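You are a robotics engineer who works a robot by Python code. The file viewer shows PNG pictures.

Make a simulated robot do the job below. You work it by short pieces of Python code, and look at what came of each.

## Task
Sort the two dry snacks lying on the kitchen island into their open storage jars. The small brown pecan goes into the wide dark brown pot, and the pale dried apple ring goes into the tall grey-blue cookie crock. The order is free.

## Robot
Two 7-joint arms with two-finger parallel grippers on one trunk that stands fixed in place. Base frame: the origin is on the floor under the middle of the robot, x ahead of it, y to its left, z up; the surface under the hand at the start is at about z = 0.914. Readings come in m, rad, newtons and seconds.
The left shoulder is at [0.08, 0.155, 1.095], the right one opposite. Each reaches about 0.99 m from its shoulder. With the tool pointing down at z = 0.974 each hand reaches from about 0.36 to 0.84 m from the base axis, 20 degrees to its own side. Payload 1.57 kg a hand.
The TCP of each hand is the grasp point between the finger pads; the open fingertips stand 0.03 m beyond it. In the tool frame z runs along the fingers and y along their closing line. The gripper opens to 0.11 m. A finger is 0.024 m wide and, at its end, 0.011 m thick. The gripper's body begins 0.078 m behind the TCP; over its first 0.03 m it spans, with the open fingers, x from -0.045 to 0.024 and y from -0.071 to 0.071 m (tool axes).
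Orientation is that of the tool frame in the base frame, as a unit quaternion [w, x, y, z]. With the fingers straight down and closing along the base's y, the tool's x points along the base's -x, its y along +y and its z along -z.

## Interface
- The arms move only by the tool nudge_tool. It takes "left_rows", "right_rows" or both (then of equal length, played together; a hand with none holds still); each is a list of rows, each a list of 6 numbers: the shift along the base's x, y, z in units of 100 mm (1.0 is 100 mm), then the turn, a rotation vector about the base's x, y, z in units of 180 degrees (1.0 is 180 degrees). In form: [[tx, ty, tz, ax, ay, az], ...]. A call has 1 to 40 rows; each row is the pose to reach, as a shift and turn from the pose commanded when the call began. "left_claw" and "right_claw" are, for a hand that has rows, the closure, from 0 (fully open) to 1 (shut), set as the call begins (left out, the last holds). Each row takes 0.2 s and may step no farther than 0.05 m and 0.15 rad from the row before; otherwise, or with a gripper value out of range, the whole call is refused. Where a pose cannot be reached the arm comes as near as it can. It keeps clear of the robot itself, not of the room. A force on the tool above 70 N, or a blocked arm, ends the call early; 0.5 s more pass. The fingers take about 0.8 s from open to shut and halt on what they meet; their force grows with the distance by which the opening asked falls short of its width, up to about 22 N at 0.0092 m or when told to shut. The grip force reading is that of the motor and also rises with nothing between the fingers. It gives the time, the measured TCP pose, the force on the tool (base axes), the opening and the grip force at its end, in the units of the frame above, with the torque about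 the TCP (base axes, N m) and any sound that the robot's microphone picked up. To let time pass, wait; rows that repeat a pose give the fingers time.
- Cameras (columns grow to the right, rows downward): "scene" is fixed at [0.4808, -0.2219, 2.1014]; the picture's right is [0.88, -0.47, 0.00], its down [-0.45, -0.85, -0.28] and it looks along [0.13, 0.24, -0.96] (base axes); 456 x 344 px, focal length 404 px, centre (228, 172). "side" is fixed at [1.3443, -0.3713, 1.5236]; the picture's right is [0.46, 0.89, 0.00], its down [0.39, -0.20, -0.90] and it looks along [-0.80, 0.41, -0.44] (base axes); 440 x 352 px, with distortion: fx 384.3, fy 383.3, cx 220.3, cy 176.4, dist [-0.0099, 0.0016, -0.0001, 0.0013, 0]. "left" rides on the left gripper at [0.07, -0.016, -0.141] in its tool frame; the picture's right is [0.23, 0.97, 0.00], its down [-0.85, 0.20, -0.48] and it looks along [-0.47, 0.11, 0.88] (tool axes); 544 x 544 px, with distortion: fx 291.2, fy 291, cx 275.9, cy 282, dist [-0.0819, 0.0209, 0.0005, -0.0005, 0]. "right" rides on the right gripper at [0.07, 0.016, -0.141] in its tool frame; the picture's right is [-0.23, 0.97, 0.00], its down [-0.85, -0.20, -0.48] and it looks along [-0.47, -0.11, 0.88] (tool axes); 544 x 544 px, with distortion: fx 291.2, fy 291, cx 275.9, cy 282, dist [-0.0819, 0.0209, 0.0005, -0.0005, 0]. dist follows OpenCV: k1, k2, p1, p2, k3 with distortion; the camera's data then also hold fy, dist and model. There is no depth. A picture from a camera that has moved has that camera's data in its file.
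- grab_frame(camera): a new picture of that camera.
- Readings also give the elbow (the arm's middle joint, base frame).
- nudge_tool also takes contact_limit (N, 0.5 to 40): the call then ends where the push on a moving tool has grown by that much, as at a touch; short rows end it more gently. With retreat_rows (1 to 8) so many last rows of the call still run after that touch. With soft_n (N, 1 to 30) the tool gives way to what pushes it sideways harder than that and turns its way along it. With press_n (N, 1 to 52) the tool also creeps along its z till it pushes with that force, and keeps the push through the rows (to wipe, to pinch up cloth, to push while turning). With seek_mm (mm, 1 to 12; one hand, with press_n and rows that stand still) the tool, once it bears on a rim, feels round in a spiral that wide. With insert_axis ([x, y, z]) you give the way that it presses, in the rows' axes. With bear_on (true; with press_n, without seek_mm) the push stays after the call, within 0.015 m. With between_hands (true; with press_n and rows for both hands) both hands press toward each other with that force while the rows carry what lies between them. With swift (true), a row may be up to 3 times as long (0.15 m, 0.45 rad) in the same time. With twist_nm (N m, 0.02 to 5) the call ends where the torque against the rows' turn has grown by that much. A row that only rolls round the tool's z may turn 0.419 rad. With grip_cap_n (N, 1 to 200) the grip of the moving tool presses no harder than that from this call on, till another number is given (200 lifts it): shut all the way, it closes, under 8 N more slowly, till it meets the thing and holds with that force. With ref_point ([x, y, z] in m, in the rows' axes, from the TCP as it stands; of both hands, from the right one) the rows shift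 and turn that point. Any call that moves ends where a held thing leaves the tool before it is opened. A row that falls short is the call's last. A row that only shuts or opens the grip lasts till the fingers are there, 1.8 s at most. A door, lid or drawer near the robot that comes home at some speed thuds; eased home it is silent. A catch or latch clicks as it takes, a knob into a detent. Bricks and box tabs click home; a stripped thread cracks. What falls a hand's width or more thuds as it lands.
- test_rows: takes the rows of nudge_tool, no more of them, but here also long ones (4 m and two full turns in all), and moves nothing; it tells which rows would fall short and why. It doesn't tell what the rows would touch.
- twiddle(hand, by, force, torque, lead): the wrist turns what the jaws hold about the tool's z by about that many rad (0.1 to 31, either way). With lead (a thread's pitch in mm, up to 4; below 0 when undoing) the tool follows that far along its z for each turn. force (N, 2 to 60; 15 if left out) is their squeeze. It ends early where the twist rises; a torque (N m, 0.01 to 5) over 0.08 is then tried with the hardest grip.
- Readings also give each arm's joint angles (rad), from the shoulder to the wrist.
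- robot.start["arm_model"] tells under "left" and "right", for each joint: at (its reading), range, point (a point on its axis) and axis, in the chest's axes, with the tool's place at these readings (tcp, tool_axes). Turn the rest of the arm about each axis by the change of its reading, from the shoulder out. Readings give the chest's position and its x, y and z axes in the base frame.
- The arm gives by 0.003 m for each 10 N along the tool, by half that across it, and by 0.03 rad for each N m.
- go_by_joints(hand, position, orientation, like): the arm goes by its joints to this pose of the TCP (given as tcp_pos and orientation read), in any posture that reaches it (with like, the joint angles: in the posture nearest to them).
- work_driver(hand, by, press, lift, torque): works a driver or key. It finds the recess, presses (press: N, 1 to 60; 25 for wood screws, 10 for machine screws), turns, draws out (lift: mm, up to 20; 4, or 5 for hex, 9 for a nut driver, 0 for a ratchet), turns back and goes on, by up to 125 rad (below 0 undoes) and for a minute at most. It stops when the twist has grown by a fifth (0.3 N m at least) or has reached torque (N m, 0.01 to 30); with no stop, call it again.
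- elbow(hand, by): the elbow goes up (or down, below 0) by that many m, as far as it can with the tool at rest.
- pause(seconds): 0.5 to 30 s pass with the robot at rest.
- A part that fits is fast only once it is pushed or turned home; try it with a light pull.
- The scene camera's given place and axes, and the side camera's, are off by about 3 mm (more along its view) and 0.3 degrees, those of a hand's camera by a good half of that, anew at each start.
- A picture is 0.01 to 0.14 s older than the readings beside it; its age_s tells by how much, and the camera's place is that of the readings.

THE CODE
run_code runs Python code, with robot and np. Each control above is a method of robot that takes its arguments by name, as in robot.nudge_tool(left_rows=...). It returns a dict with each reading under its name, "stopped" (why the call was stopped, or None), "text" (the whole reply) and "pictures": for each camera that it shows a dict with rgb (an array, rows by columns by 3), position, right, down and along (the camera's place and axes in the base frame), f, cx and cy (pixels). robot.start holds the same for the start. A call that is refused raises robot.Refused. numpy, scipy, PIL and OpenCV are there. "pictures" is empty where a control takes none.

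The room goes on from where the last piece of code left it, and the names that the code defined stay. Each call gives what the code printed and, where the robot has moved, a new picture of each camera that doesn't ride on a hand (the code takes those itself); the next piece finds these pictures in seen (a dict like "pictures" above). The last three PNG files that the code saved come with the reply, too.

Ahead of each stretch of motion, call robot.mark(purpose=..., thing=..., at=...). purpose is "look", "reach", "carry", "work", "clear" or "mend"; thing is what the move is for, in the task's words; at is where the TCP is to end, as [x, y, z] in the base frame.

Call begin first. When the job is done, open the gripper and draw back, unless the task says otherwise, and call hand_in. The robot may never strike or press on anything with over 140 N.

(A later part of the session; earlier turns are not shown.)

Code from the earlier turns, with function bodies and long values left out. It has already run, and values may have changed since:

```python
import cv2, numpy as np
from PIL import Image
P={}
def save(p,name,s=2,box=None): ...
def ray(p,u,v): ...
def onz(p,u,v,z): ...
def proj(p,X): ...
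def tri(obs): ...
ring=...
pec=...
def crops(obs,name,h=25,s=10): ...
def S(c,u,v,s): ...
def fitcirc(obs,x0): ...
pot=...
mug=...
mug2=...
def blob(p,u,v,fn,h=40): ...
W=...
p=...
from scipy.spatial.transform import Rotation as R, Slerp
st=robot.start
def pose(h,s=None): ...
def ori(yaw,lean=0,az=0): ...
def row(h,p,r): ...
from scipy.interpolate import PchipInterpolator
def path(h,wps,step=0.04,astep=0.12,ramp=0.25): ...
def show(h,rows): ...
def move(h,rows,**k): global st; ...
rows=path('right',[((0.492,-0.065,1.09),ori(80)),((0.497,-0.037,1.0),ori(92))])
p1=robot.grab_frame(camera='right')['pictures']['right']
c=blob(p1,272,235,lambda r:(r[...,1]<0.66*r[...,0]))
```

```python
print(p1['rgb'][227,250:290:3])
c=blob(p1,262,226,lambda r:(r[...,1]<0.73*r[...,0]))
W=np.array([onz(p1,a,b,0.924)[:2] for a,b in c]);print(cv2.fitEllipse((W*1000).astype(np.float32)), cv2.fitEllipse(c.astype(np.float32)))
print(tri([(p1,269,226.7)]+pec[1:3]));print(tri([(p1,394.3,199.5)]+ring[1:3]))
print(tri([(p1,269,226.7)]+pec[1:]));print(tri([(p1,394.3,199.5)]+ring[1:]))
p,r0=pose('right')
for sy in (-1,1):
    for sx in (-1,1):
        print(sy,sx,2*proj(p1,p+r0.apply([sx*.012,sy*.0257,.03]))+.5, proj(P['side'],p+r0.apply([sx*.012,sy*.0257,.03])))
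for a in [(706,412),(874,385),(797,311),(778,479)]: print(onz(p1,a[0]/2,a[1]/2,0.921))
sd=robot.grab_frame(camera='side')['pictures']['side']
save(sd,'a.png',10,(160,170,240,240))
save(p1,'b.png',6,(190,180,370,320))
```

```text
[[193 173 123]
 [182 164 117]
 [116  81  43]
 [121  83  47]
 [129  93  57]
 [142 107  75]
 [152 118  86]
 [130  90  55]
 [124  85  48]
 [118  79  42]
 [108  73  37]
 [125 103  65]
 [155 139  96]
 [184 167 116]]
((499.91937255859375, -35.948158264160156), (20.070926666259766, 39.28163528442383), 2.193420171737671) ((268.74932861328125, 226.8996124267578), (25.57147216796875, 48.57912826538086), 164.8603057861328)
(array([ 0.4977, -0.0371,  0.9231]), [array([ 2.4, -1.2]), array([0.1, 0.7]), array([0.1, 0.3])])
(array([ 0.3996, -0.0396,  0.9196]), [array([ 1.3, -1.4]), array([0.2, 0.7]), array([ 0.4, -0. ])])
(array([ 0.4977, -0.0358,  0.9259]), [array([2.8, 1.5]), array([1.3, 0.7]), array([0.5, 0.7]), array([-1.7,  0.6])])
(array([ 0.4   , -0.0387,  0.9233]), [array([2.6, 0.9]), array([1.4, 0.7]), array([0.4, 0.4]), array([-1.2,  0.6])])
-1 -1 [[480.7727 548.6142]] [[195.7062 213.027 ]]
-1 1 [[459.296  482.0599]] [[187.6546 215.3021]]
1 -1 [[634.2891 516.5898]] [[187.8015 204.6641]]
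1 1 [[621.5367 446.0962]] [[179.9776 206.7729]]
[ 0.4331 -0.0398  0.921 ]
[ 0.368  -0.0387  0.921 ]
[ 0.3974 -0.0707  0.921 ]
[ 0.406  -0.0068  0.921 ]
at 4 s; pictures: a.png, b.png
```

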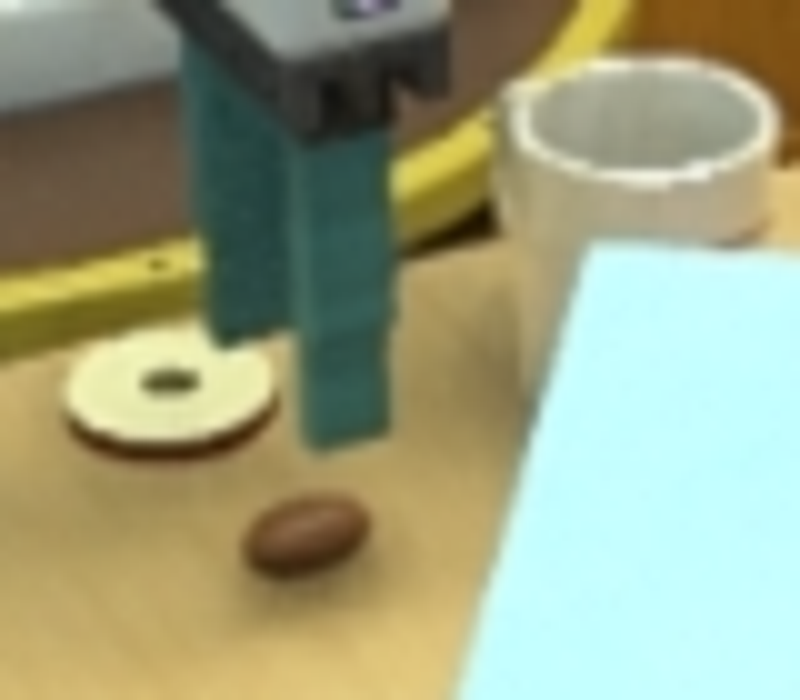

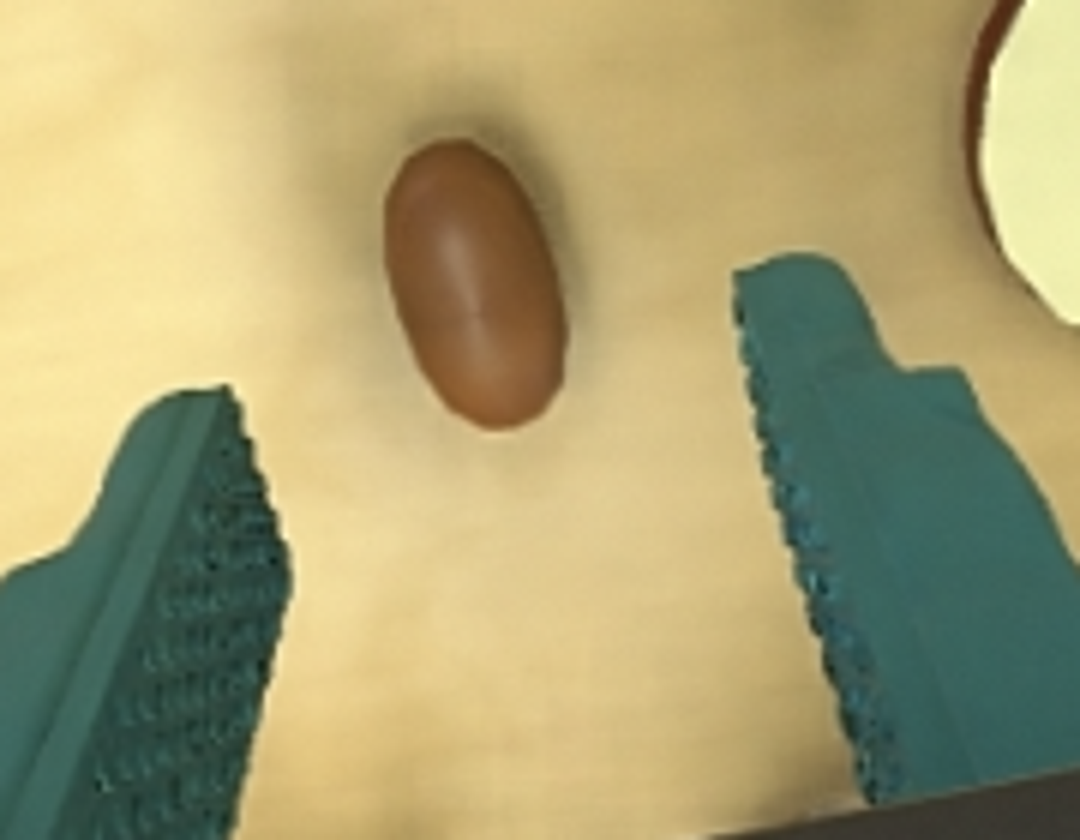

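```python
g=robot.grab_frame(camera='side'); print(g.get('right_tcp_pos'))
d=np.array([0.4995,-0.0365,0.9465])-np.array([0.497,-0.037,1.0])
rows=[list(d*10*f)+[0,0,0] for f in (0.2,0.5,0.78,0.94,1.0)]
r=move('right',rows)
if r['stopped'] is None and abs(r['right_force'][2])<5 and r['right_tcp_pos'][2]<0.950:
    r=move('right',[[0]*6],claw=1.0,grip_cap_n=8)
p2=robot.grab_frame(camera='right')['pictures']['right'];save(p2,'right.png',2)
```

```text
None
stopped None {'tcp_pos': [0.4968, -0.0357, 0.9467], 'orientation': [-0.001, 0.718, -0.696, 0.001], 'force': [0.4, -0.3, -0.4], 'gripper_width': 0.0514, 'grip_force': 0.0} 5.8
stopped None {'tcp_pos': [0.4964, -0.0351, 0.9476], 'orientation': [-0.001, 0.718, -0.696, -0.001], 'force': [1.1, -0.2, 0.1], 'gripper_width': 0.021, 'grip_force': 6.5} 9.1
at 9 s; pictures: scene, side, right.png
```

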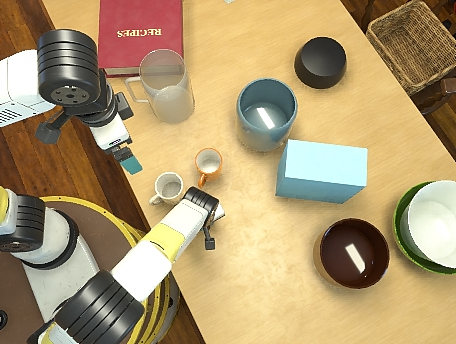

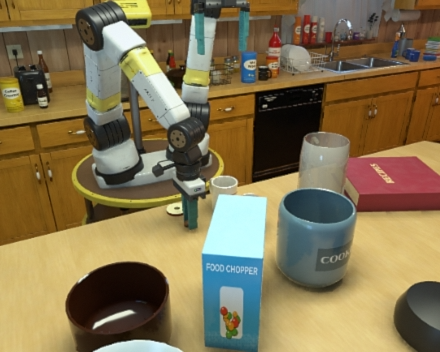

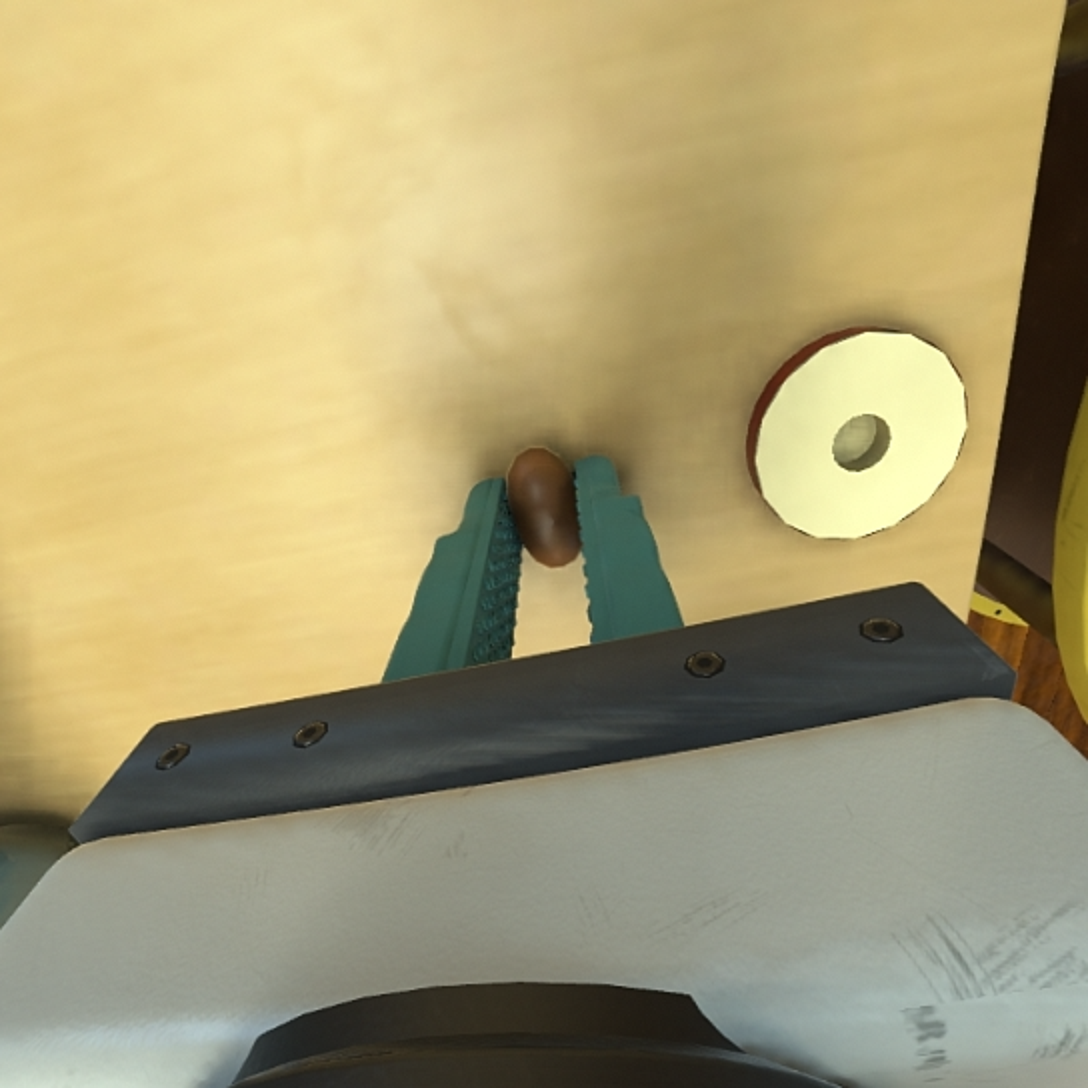

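```python
RING=np.array([0.400,-0.0392,0.921]);PEC=np.array([0.4985,-0.0367,0.924])
print(tri([(p1,394.3,199.5),(p2,430.3,220.7)]+ring[1:3]))
def fixcam(p,obs):
    a=np.array([ray(p,u,v)[1] for X,u,v in obs]).mean(0); b=np.array([(X-p['position'])/np.linalg.norm(X-p['position']) for X,u,v in obs]).mean(0)
    a/=np.linalg.norm(a);b/=np.linalg.norm(b)
    Rr=R.from_rotvec(np.cross(a,b)); q=dict(p)
    for k in ('right','down','along'): q[k]=Rr.apply(p[k])
    print(np.degrees(Rr.magnitude())); return q
PC={'scene':fixcam(P['scene'],[(RING,175.6,240.3),(PEC,205.4,223.2)]),'side':fixcam(P['side'],[(RING,176.5,207.7),(PEC,190.3,223.1)])}
def cv(obs): return [(PC['scene'] if p is P['scene'] else PC['side'],u,v) for p,u,v in obs]
print('pot',fitcirc(cv(pot),[.8,-.3,1.04,.08]))
crock2=[(P['scene'],225+a/10-.5,65+b/10-.5) for a,b in [(420,140),(150,390),(702,400),(420,655),(230,215),(620,210),(230,582),(620,582)]]+[(P['side'],265+a/8-.5,175+b/8-.5) for a,b in [(150,222),(706,272),(380,112),(480,386),(250,335),(640,355),(600,155),(220,138)]]
print('crock',fitcirc(cv(crock2),[.8,.15,1.1,.07]),fitcirc(crock2,[.8,.15,1.1,.07]))
rows=path('right',[((0.503,-0.05,1.01),ori(92)),((0.62,-0.23,1.105),ori(86,8,-11)),((0.805,-0.305,1.11),ori(80,17,-11))])
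show('right',rows);print(robot.test_rows(right_rows=rows)['text'])
```

```text
(array([ 0.3997, -0.0394,  0.92  ]), [array([ 1.4, -1.1]), array([ 0.2, -1.2]), array([0.4, 0.7]), array([0.4, 0. ])])
0.5545582759118968
0.35975215515008097
pot (array([ 0.8035, -0.3002,  1.0336,  0.0889]), np.float64(0.0018794782407653005))
crock (array([0.7921, 0.1495, 1.0902, 0.0751]), np.float64(0.002758635414787547)) (array([0.7981, 0.1514, 1.0978, 0.0749]), np.float64(0.004931816072926892))
[ 0.4968 -0.0367  0.9605] [-0.  -0.   0.1]
[ 0.499  -0.0417  0.986 ] [-0.1 -0.   0.2]
[ 0.5063 -0.0571  1.0208] [-0.2 -0.1  0.2]
[ 0.5195 -0.0842  1.0454] [-0.4 -0.8 -0.4]
[ 0.5354 -0.1146  1.0642] [-0.6 -2.  -1.3]
[ 0.5533 -0.1459  1.0793] [-0.8 -3.3 -2.4]
[ 0.5734 -0.1771  1.0915] [-1.  -4.8 -3.5]
[ 0.5965 -0.2073  1.1007] [-1.2 -6.4 -4.7]
[ 0.6248 -0.2336  1.1053] [-1.3 -8.2 -6. ]
[ 0.6578 -0.2545  1.1071] [ -1.4 -10.   -7.2]
[ 0.6928 -0.2717  1.1084] [ -1.5 -11.8  -8.4]
[ 0.7293 -0.2858  1.1093] [ -1.6 -13.5  -9.5]
[ 0.7668 -0.2968  1.1098] [ -1.6 -15.2 -10.6]
[ 0.7922 -0.3026  1.11  ] [ -1.7 -16.4 -11.4]
[ 0.805 -0.305  1.11 ] [ -1.7 -16.9 -11.7]
every row is in reach
at 9 s; pictures: scene, side
```

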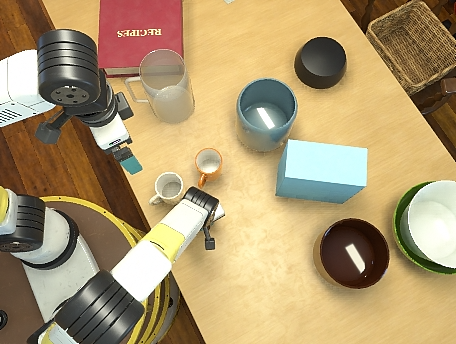

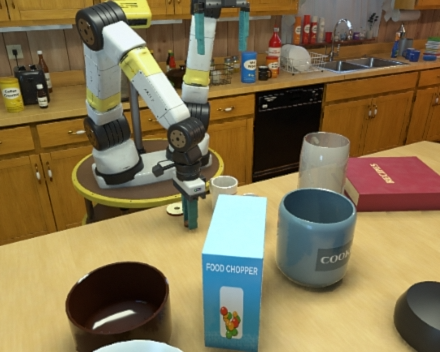

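```python
robot.mark(purpose='carry',thing='small brown pecan',at=[0.81,-0.308,0.965])
rows=path('right',[((0.503,-0.05,1.01),ori(92)),((0.62,-0.23,1.10),ori(86,8,-11)),((0.72,-0.283,1.108),ori(82,12,-11)),((0.795,-0.304,1.095),ori(80,15,-11))])
r=move('right',rows)
p3=robot.grab_frame(camera='right')['pictures']['right']
def overlay(p,circs,name,s=2):
    im=cv2.resize(p['rgb'],None,fx=s,fy=s,interpolation=cv2.INTER_CUBIC)
    for x,y,z,rr in circs:
        a=np.linspace(0,2*np.pi,60);U=proj(p,np.c_[x+rr*np.cos(a),y+rr*np.sin(a),z+0*a])
        for u,v in U: cv2.circle(im,(int((u+.5)*s),int((v+.5)*s)),2,(255,0,255),-1)
    Image.fromarray(im).save(name)
overlay(p3,[(0.8035,-0.3002,1.0336,0.0889)],'right.png')
```

```text
stopped stopped in row 7 (right hand): the held thing left the tool; the commanded pose is now the measured one {'tcp_pos': [0.5549, -0.1465, 1.074], 'orientation': [0.016, -0.705, 0.708, -0.025], 'force': [0.1, -0.7, -0.2], 'gripper_width': 0.0078, 'grip_force': 0.1} 11.0
heard: thud
at 11 s; pictures: scene, side, right.png
```

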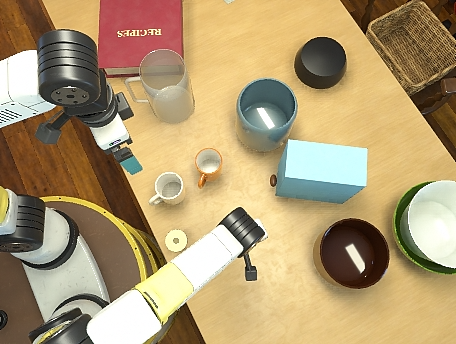

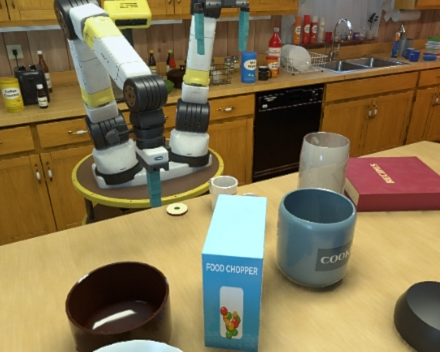

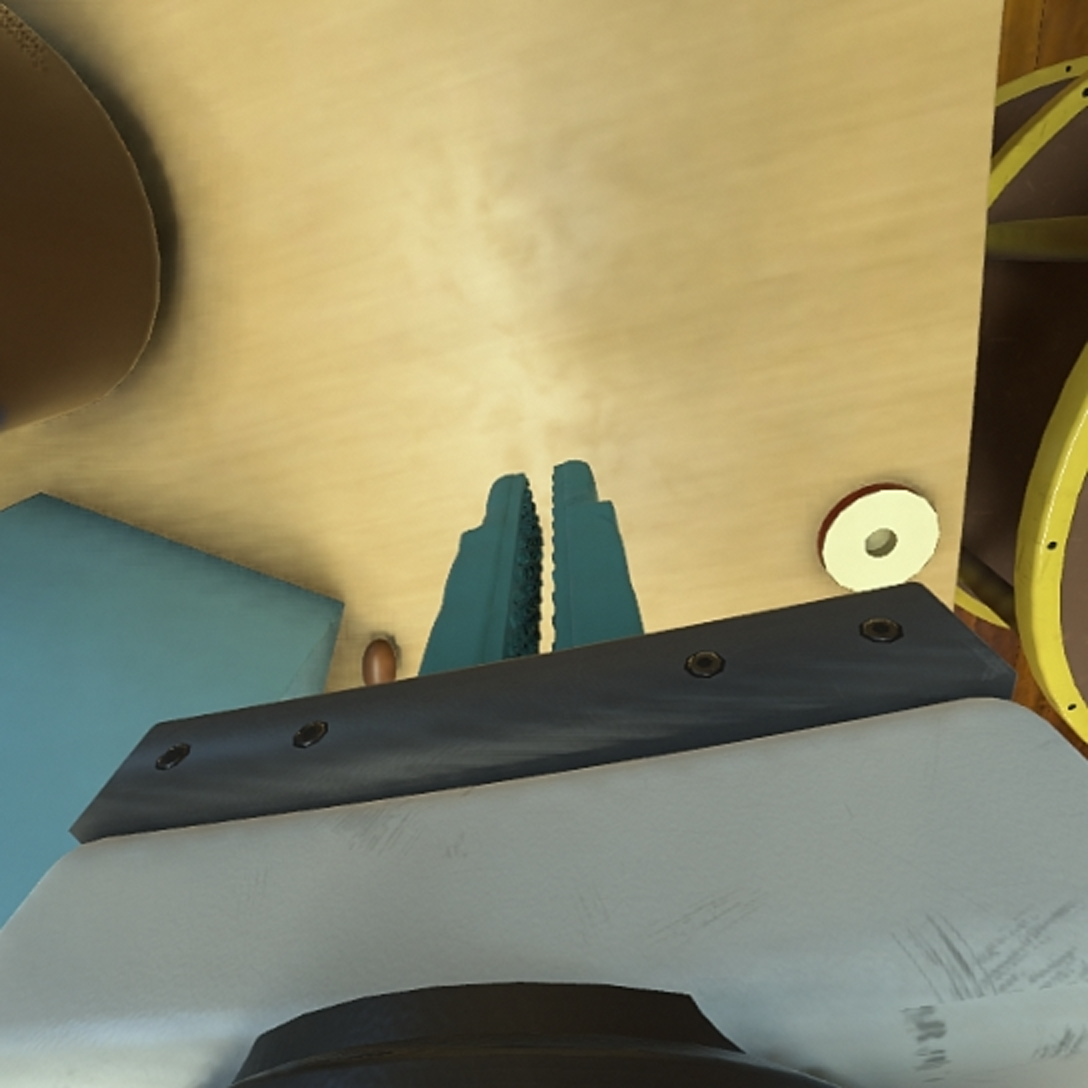

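```python
import time
A=robot.grab_frame(camera='scene');sc=A['pictures']['scene'];print(A['text'])
time.sleep(2)
B=robot.grab_frame(camera='scene');sc2=B['pictures']['scene'];print(B['text'])
p4=robot.grab_frame(camera='right')['pictures']['right']
l4=robot.grab_frame(camera='left')['pictures']['left']
crops([(sc,273,180),(sc2,273,180),(P['scene'],273,180),(p4,190,330)],'a.png')
save(l4,'left.png',2)
save(p2,'b.png',8,(220,200,330,310))
print(r['text'])
```

```text
taken
taken
time_s: 11.0
left_tcp_pos: [0.4215, 0.1049, 1.3996]
left_orientation: [-0.001, 0.0, 1.0, 0.0]
left_force: [0.0, 0.4, -0.2]
left_ft_torque: [0.03, -0.02, -0.01]
left_gripper_width: 0.1098
left_grip_force: 0.0
left_joint angles: [-0.361, 0.012, 0.024, 1.257, -0.159, 1.929, 0.333]
left_elbow: [0.1212, 0.2022, 1.4856]
right_tcp_pos: [0.5549, -0.1465, 1.074]
right_orientation: [0.016, -0.705, 0.708, -0.025]
right_force: [0.1, -0.7, -0.2]
right_ft_torque: [-0.02, 0.0, 0.03]
right_gripper_width: 0.0078
right_grip_force: 0.1
right_joint angles: [0.007, 0.278, 0.129, 1.843, -0.255, 0.998, -1.318]
right_elbow: [0.2238, -0.2076, 1.4574]
right joints allow a turn about the tool's z of: [5.236, -1.745]
chest position: [0.0841, 0.0006, 1.0952]
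chest axes: [[1.0, -0.0001, -0.0026], [0.0001, 1.0, 0.0001], [0.0026, -0.0001, 1.0]]
heard: thud
stopped in row 7 (right hand): the held thing left the tool; the commanded pose is now the measured one
at 13 s; pictures: a.png, left.png, b.png
```

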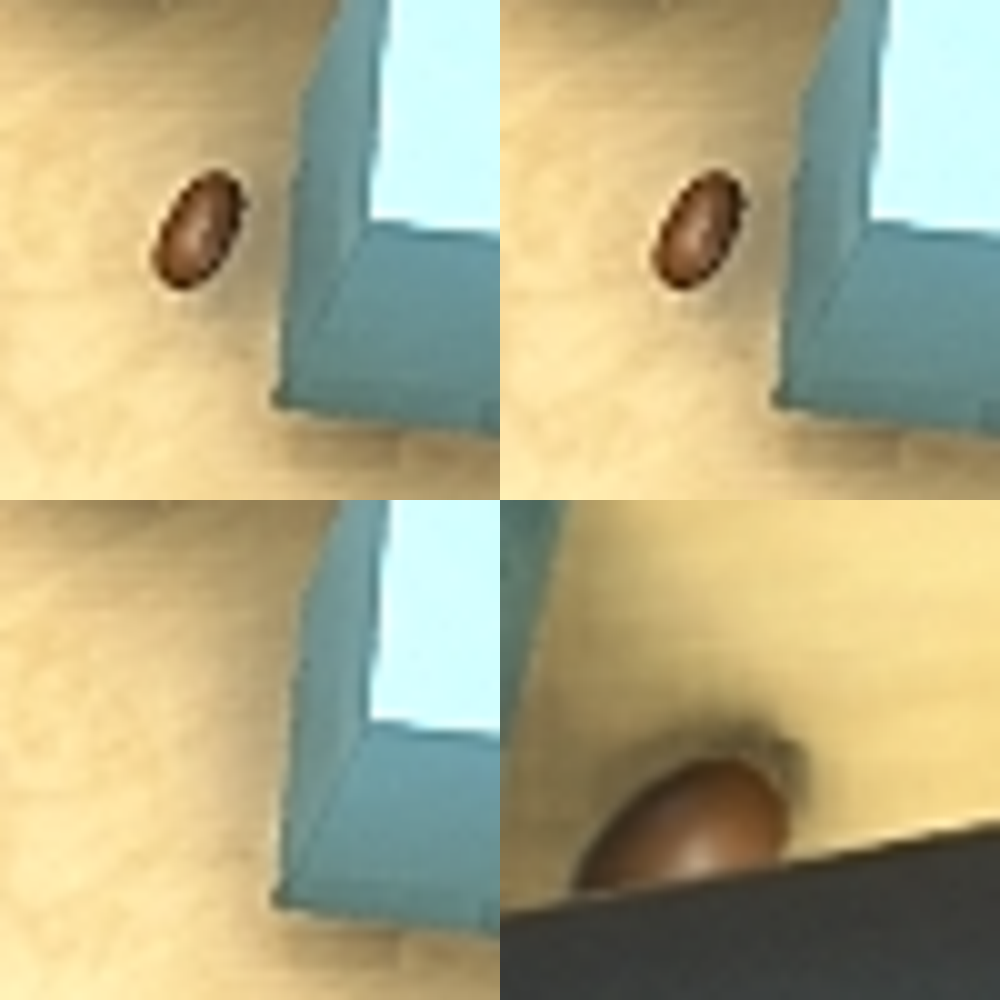

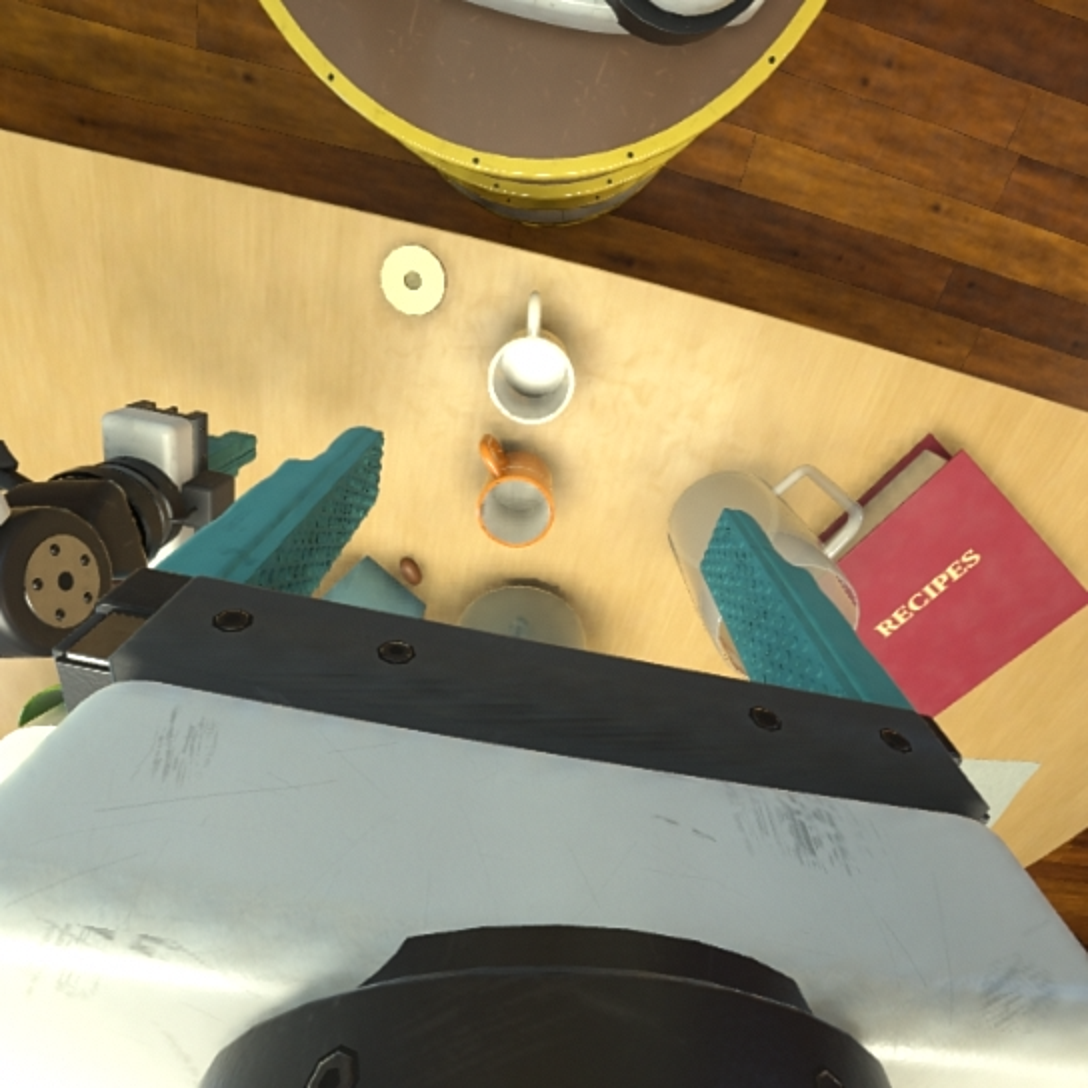

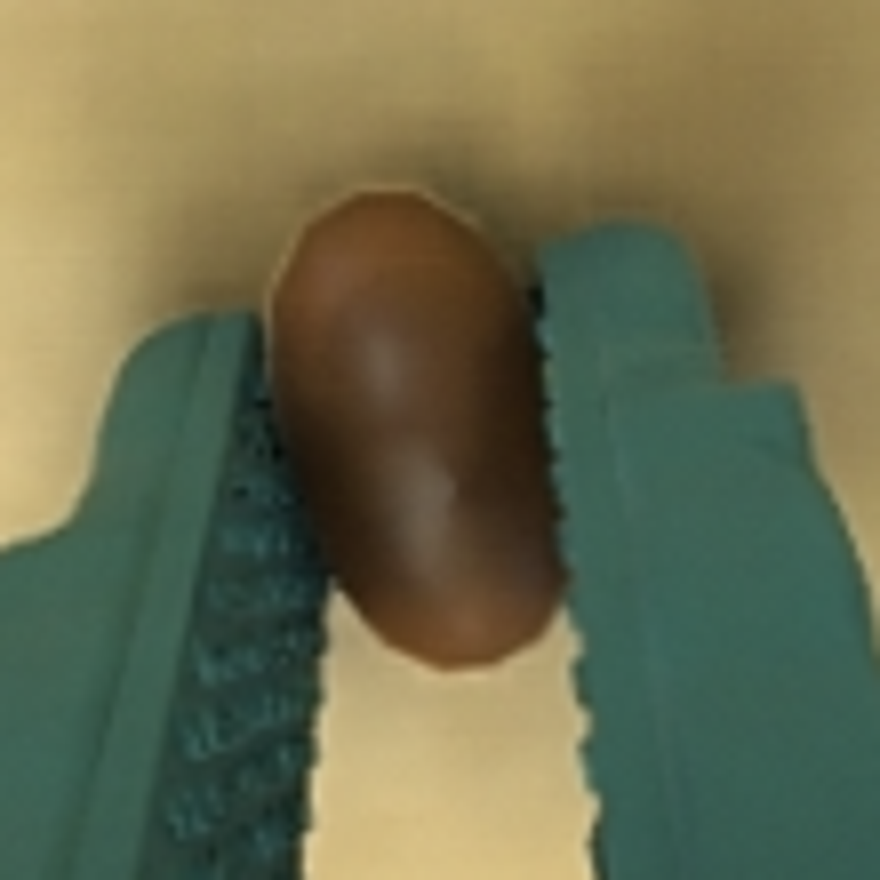

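```python
l5=robot.grab_frame(camera='left')['pictures']['left']
p5=robot.grab_frame(camera='right')['pictures']['right']
sc=robot.grab_frame(camera='scene')['pictures']['scene'];scf={**PC['scene'],'rgb':sc['rgb']}
sd=robot.grab_frame(camera='side')['pictures']['side'];sdf={**PC['side'],'rgb':sd['rgb']}
for p,u,v in [(scf,266,179),(l5,205,283)]:
    c=blob(p,u,v,lambda r:(r[...,1]<0.74*r[...,0]))
    W=np.array([onz(p,a,b,0.924)[:2] for a,b in c]);print(cv2.fitEllipse((W*1000).astype(np.float32)), cv2.fitEllipse(c.astype(np.float32)))
print('box foot left',onz(l5,367/2-.25,556/2-.25,0.914),onz(l5,426/2-.25,605/2-.25,0.914))
print('box foot right',onz(p5,344/2-.25,603/2-.25,0.914),onz(p5,42/2-.25,492/2-.25,0.914),onz(p1,44/2-.25,503/2-.25,0.914))
print('box foot scene',onz(scf,275.5,195,0.914),onz(scf,1030/3-.3,610/3-.3,0.914))
print(tri([(l5,367/2-.25,556/2-.25),(p5,344/2-.25,603/2-.25),(p1,44/2-.25,503/2-.25)]))
for a,b in [((865,419),(800,592)),((1103,445),(790,773)),((1099,559),(609,760)),((854,531),(656,584))]:
    print('box',tri(cv([S('scene',*a,3),S('side',*b,3)])))
print('mug2',fitcirc(mug2[4:],[.55,.1,1.0,.04]),'mug',fitcirc(mug[4:],[.45,.1,1.0,.04]))
print('mug2 handle',tri([S('right',912,378,2),S('left',493,460,2)]),tri([S('right',880,357,2),S('left',487,440,2)]))
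print('mug handle',tri([S('right',928,160,2),S('left',535,295,2)]))
save(l5,'a.png',8,(150,250,270,330))
save(sd,'b.png',7,(100,60,210,220))
save(l5,'c.png',6,(0,180,150,340))
```

```text
((726.1226196289062, -0.1456649899482727), (17.553434371948242, 36.12760543823242), 125.5187759399414) ((267.36212158203125, 177.4598388671875), (5.855862140655518, 11.573282241821289), 26.43740463256836)
((721.5267333984375, -1.6228244304656982), (20.08456039428711, 37.62194061279297), 119.18545532226562) ((205.16738891601562, 285.05731201171875), (7.711855888366699, 14.43260383605957), 151.18856811523438)
box foot left [ 0.7192 -0.0581  0.914 ] [0.773  0.0214 0.914 ]
box foot right [ 0.722  -0.0598  0.914 ] [ 0.8837 -0.1735  0.914 ] [ 0.722  -0.0571  0.914 ]
box foot scene [ 0.7231 -0.0571  0.914 ] [ 0.8889 -0.1724  0.914 ]
(array([ 0.7216, -0.0583,  0.9132]), [array([-0.1,  0.7]), array([1. , 0.6]), array([ 0.3, -1.7])])
box (array([0.7774, 0.0227, 1.134 ]), [array([0. , 0.1]), array([ 0.2, -0. ])])
box (array([ 0.9413, -0.0909,  1.1365]), [array([0., 0.]), array([ 0.1, -0. ])])
box (array([ 0.8857, -0.1712,  1.1347]), [array([-0. , -0.3]), array([-0.4,  0.1])])
box (array([ 0.7205, -0.0581,  1.1327]), [array([0.1, 0.3]), array([ 0.4, -0.1])])
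mug2 (array([0.583 , 0.1047, 1.0042, 0.039 ]), np.float64(0.0011984316134978842)) mug (array([0.4534, 0.0931, 1.0054, 0.0392]), np.float64(0.0003942265734869291))
mug2 handle (array([0.5453, 0.0721, 0.9835]), [array([-0.3, -1.7]), array([-0.2,  1.4])]) (array([0.5336, 0.0611, 0.9504]), [array([0. , 0.1]), array([-0. , -0.1])])
mug handle (array([0.3847, 0.0801, 0.9836]), [array([ 0. , -0.1]), array([-0.,  0.])])
at 13 s; pictures: a.png, b.png, c.png
```

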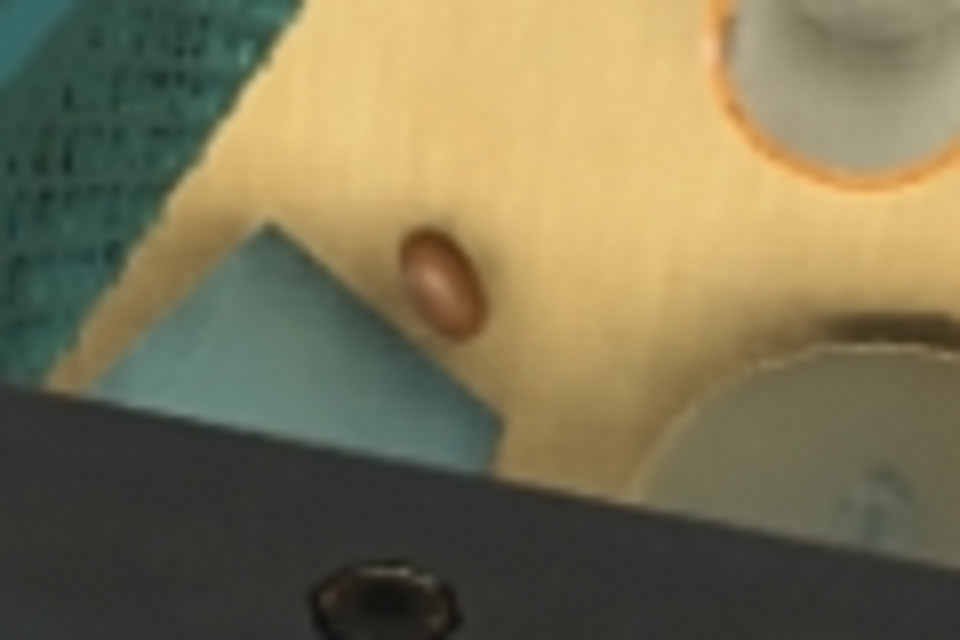

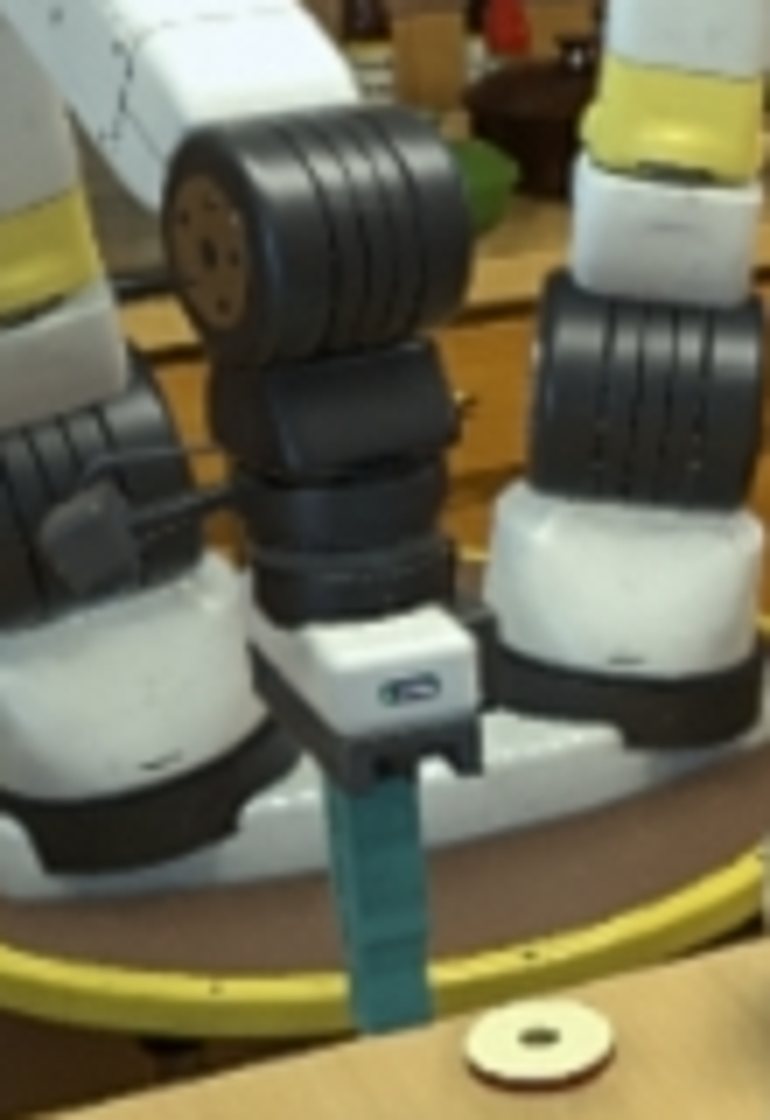

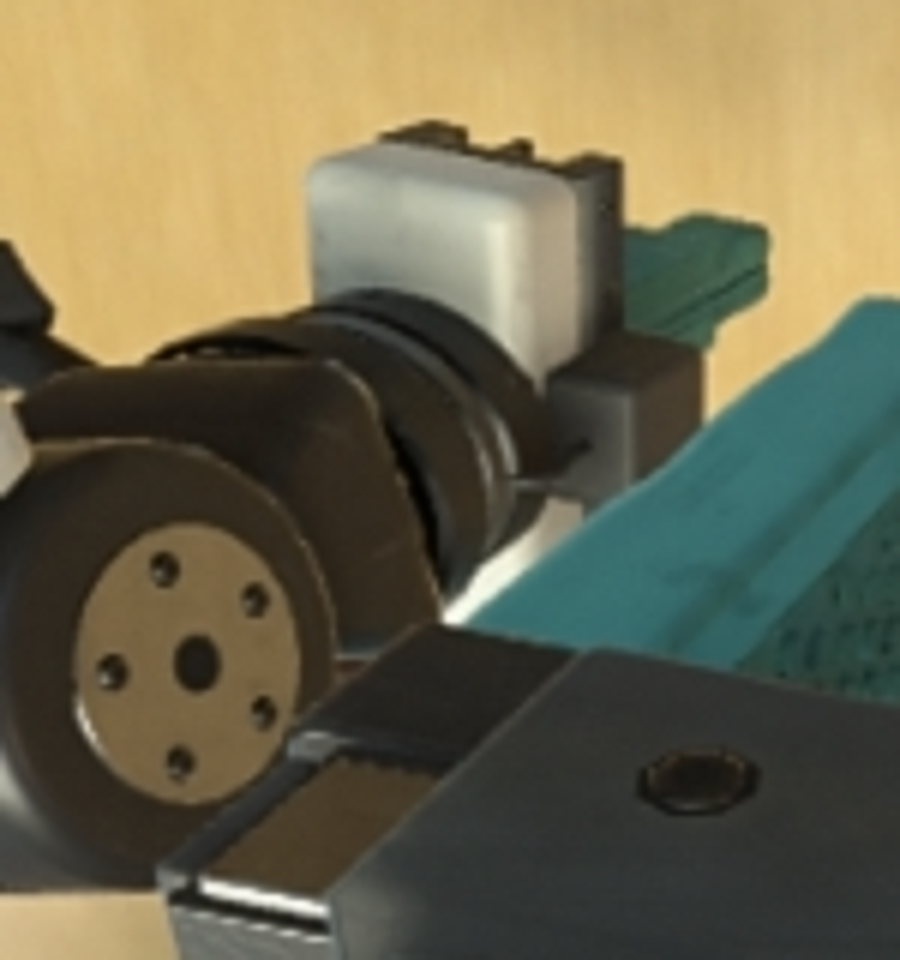

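```python
crops([(P['right'],187,268),(P['right'],364,230),(p1,231,258),(p1,316,238)],'a.png',h=28,s=9)
print(tri([(p1,268.75,226.9),(p2,272.0,253.2)]))
print(tri([(p1,394.3,199.5),(p2,430.3,220.7),(p3,440,271)]),tri([(p1,394.3,199.5),(p2,430.3,220.7)]))
c=blob(p2,268,230,lambda r:(r[...,1]<0.80*r[...,0])&(r[...,0]<150))
print(cv2.fitEllipse(c.astype(np.float32)))
for z in (0.918,0.921,0.924,0.927):
    W=np.array([onz(p2,a,b,z)[:2] for a,b in c]);print(z,cv2.fitEllipse((W*1000).astype(np.float32)))
    c1=blob(p1,262,226,lambda r:(r[...,1]<0.80*r[...,0])&(r[...,0]<175))
    W=np.array([onz(p1,a,b,z)[:2] for a,b in c1]);print(z,cv2.fitEllipse((W*1000).astype(np.float32)))
for dz in (0.02,0.025,0.03):
    a=onz(P['right'],370/2-.25,509/2-.25,1.344-dz);b=onz(P['right'],721/2-.25,430/2-.25,1.344-dz)
    a1=onz(p1,190+228/6-.5,180+386/6-.5,1.0018-dz);b1=onz(p1,190+733/6-.5,180+272/6-.5,1.0018-dz)
    a2=onz(p2,220+250/8-.5,200+314/8-.5,.9476-dz);b2=onz(p2,220+540/8-.5,200+246/8-.5,.9476-dz)
    print(dz,np.linalg.norm(a-b),(a+b)/2,np.linalg.norm(a1-b1),(a1+b1)/2,np.linalg.norm(a2-b2),(a2+b2)/2)
```

```text
(array([ 0.5001, -0.0337,  0.9146]), [array([ 0.8, -0.1]), array([-1. ,  0.1])])
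(array([ 0.3996, -0.0383,  0.918 ]), [array([ 0.7, -0.2]), array([-1.2, -0.4]), array([0.1, 0.3])]) (array([ 0.4025, -0.0405,  0.9251]), [array([ 0.2, -0.3]), array([-0.3,  0.3])])
((271.7079162597656, 252.4558868408203), (30.90450096130371, 63.194114685058594), 167.12937927246094)
0.918 ((499.24859619140625, -34.466041564941406), (19.75698471069336, 43.75110626220703), 179.869140625)
0.918 ((500.4646301269531, -34.13407897949219), (21.679309844970703, 41.37657928466797), 2.348499059677124)
0.921 ((498.95611572265625, -35.71518325805664), (19.4119873046875, 42.987117767333984), 179.86912536621094)
0.921 ((500.19891357421875, -35.07727813720703), (21.39076042175293, 40.825870513916016), 2.3484976291656494)
0.924 ((498.6636657714844, -36.964317321777344), (19.066984176635742, 42.22313690185547), 179.86912536621094)
0.924 ((499.9331970214844, -36.02048110961914), (21.102214813232422, 40.27516174316406), 2.348505973815918)
0.927 ((498.3711853027344, -38.21345520019531), (18.721986770629883, 41.459144592285156), 179.86912536621094)
0.927 ((499.6674499511719, -36.963687896728516), (20.813671112060547, 39.72445297241211), 2.3485028743743896)
0.02 0.10647278642904978 [ 0.4445 -0.2267  1.324 ] 0.05053002404445886 [ 0.4956 -0.0502  0.9818] 0.021862832123967675 [ 0.4977 -0.051   0.9276]
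0.025 0.10974685735245224 [ 0.4462 -0.2272  1.319 ] 0.05209345300623057 [ 0.4961 -0.0485  0.9768] 0.02253677886021822 [ 0.4982 -0.0493  0.9226]
0.03 0.11302092827585476 [ 0.4479 -0.2277  1.314 ] 0.053656881968002154 [ 0.4966 -0.0468  0.9718] 0.023210725596468827 [ 0.4986 -0.0476  0.9176]
at 13 s; pictures: a.png
```

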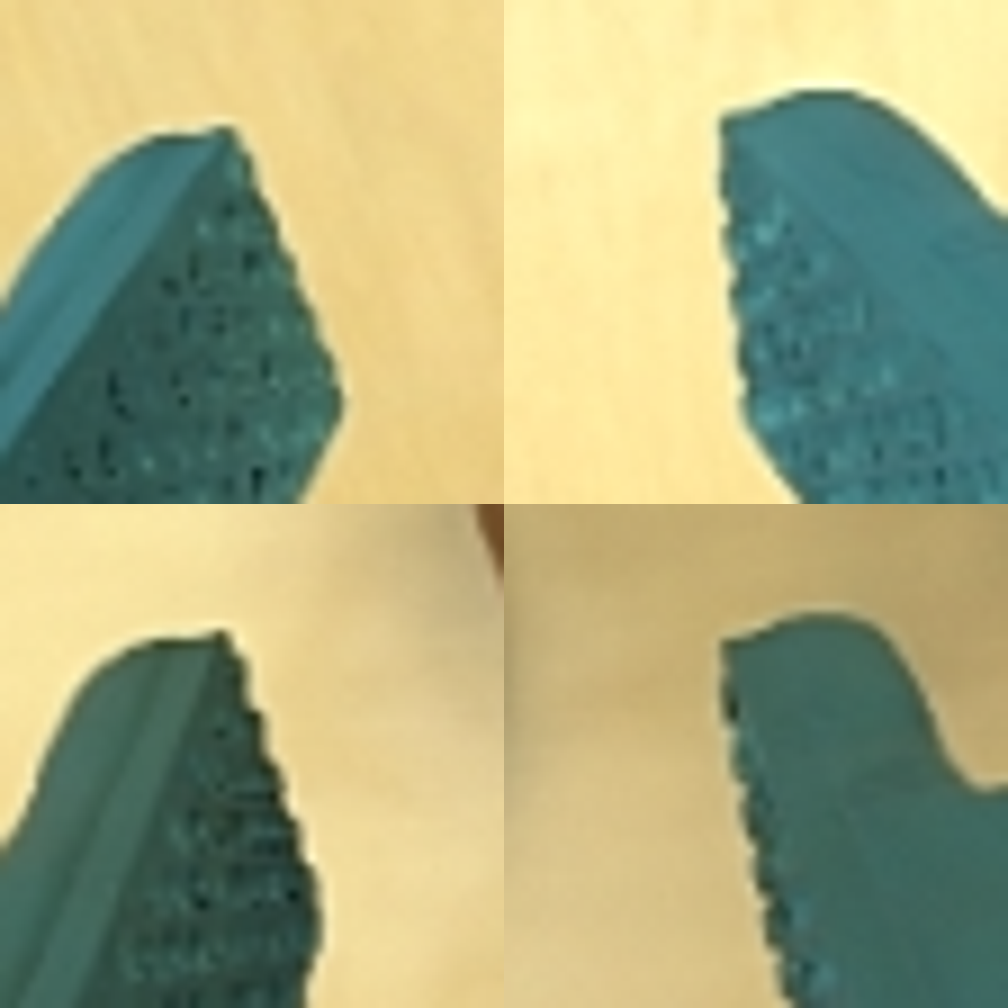

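```python
p0,r0=pose('right',robot.start)
for a,zz in [((158,722),.078),((918,582),.078),((70,830),.088),((1015,672),.088),((985,698),.095),((80,846),.095)]:
    print(a,r0.inv().apply(onz(P['right'],a[0]/2,a[1]/2,p0[2]+zz)-p0))
def boxpts(x0,x1,y0,y1,z0,z1,d=0.006):
    g=np.meshgrid(*[np.linspace(a,b,max(2,int((b-a)/d)+1)) for a,b in ((x0,x1),(y0,y1),(z0,z1))]);return np.stack([k.ravel() for k in g],1)
def sph(c,rr):
    v=np.random.RandomState(0).randn(400,3);return np.array(c)+rr*v/np.linalg.norm(v,axis=1)[:,None]
def model(w,h='right'):
    s=1 if h=='right' else -1
    a=np.linspace(0,2*np.pi,40)
    return {'fing':np.vstack([boxpts(-.012,.012,w/2,w/2+.011,0,.03),boxpts(-.012,.012,-w/2-.011,-w/2,0,.03),boxpts(-.013,.013,w/2,w/2+.017,-.078,0.003),boxpts(-.013,.013,-w/2-.017,-w/2,-.078,0.003)]),
     'body':np.vstack([boxpts(-.025,.025,-.063,.063,-.125,-.078),boxpts(-.045,-.025,-.02,.02,-.12,-.078)]),
     'wrist':np.vstack([np.c_[.042*np.cos(a),.042*np.sin(a),z+0*a] for z in np.linspace(-.2,-.125,8)]+[sph([0,0,-.243],.068)]),
     'cam':sph([.082,s*.02,-.16],.032)}
BC=np.array([0.7215,-0.058]);BU=np.array([np.cos(np.radians(-34.7)),np.sin(np.radians(-34.7))]);BV=np.array([-BU[1],BU[0]])
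def dists(X):
    u=(X[:,:2]-BC)@BU;v=(X[:,:2]-BC)@BV
    q=np.c_[np.abs(u-.1)-.1,np.abs(v-.049)-.049,X[:,2]-1.138]
    out={'box':(np.linalg.norm(np.maximum(q,0),axis=1)+np.minimum(q.max(1),0)).min(),'table':(X[:,2]-.914).min()}
    for n,(x,y,z,ri,ro) in {'crock':(.792,.1495,1.093,.073,.085),'pot':(.8035,-.300,1.036,.084,.091),'mug2':(.583,.105,1.006,0,.041),'mug2h':(.545,.072,.99,0,.025),'mug':(.453,.093,1.007,0,.041),'mugh':(.40,.083,.995,0,.02),'jug':(.582,.347,1.14,0,.068)}.items():
        rr=np.hypot(X[:,0]-x,X[:,1]-y);q=np.c_[np.abs(rr-(ri+ro)/2)-(ro-ri)/2,X[:,2]-z]
        out[n]=(np.linalg.norm(np.maximum(q,0),axis=1)+np.minimum(q.max(1),0)).min()
    return out
def clear(p,o,w,h='right',lim=0.04):
    return {k+'-'+n:round(float(d),4) for k,M in model(w,h).items() for n,d in dists(np.array(p)+o.apply(M)).items() if d<lim}
PEC2=np.array([0.7235,-0.001,0.924])
for yaw in (31,25):
    for lean in (30,35,40,45,50):
        o=ori(yaw,lean,yaw);p=PEC2-o.apply([0.005,0,0.022]);print(yaw,lean,p,clear(p,o,0.036))
save(p5,'right.png',2)
ims=[robot.start['pictures']['side'],P['side']]
crops([(ims[0],190,223),(ims[1],190,223),(p3,190,330),(p5,185,338)],'a.png',h=14,s=18)
```

```text
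(158, 722) [ 0.0235 -0.0565 -0.078 ]
(918, 582) [ 0.0227  0.056  -0.078 ]
(70, 830) [ 0.0136 -0.0723 -0.088 ]
(1015, 672) [ 0.0134  0.0637 -0.088 ]
(985, 698) [ 0.0176  0.0549 -0.095 ]
(80, 846) [ 0.0176 -0.0616 -0.095 ]
31 30 [ 0.7178 -0.0044  0.9456] {'fing-box': -0.0036, 'fing-table': -0.0004, 'body-box': -0.0051, 'wrist-box': 0.0215}
31 35 [ 0.7162 -0.0054  0.9449] {'fing-box': -0.0032, 'fing-table': -0.0006, 'body-box': 0.0029, 'wrist-box': 0.0308}
31 40 [ 0.7147 -0.0063  0.9441] {'fing-box': -0.0031, 'fing-table': -0.0006, 'body-box': 0.0106}
31 45 [ 0.7132 -0.0072  0.9431] {'fing-box': -0.0029, 'fing-table': -0.0006, 'body-box': 0.0186}
31 50 [ 0.7118 -0.008   0.942 ] {'fing-box': -0.0026, 'fing-table': -0.0005, 'body-box': 0.0264, 'cam-table': 0.036}
25 30 [ 0.7175 -0.0038  0.9456] {'fing-box': -0.0037, 'fing-table': -0.0004, 'body-box': -0.0011, 'wrist-box': 0.0273}
25 35 [ 0.7158 -0.0046  0.9449] {'fing-box': -0.0036, 'fing-table': -0.0006, 'body-box': 0.0069, 'wrist-box': 0.0367}
25 40 [ 0.7142 -0.0054  0.9441] {'fing-box': -0.0034, 'fing-table': -0.0006, 'body-box': 0.0154}
25 45 [ 0.7126 -0.0061  0.9431] {'fing-box': -0.0032, 'fing-table': -0.0006, 'body-box': 0.0236}
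25 50 [ 0.7111 -0.0068  0.942 ] {'fing-box': -0.0028, 'fing-table': -0.0005, 'body-box': 0.0314, 'cam-table': 0.036}
at 13 s; pictures: right.png, a.png
```

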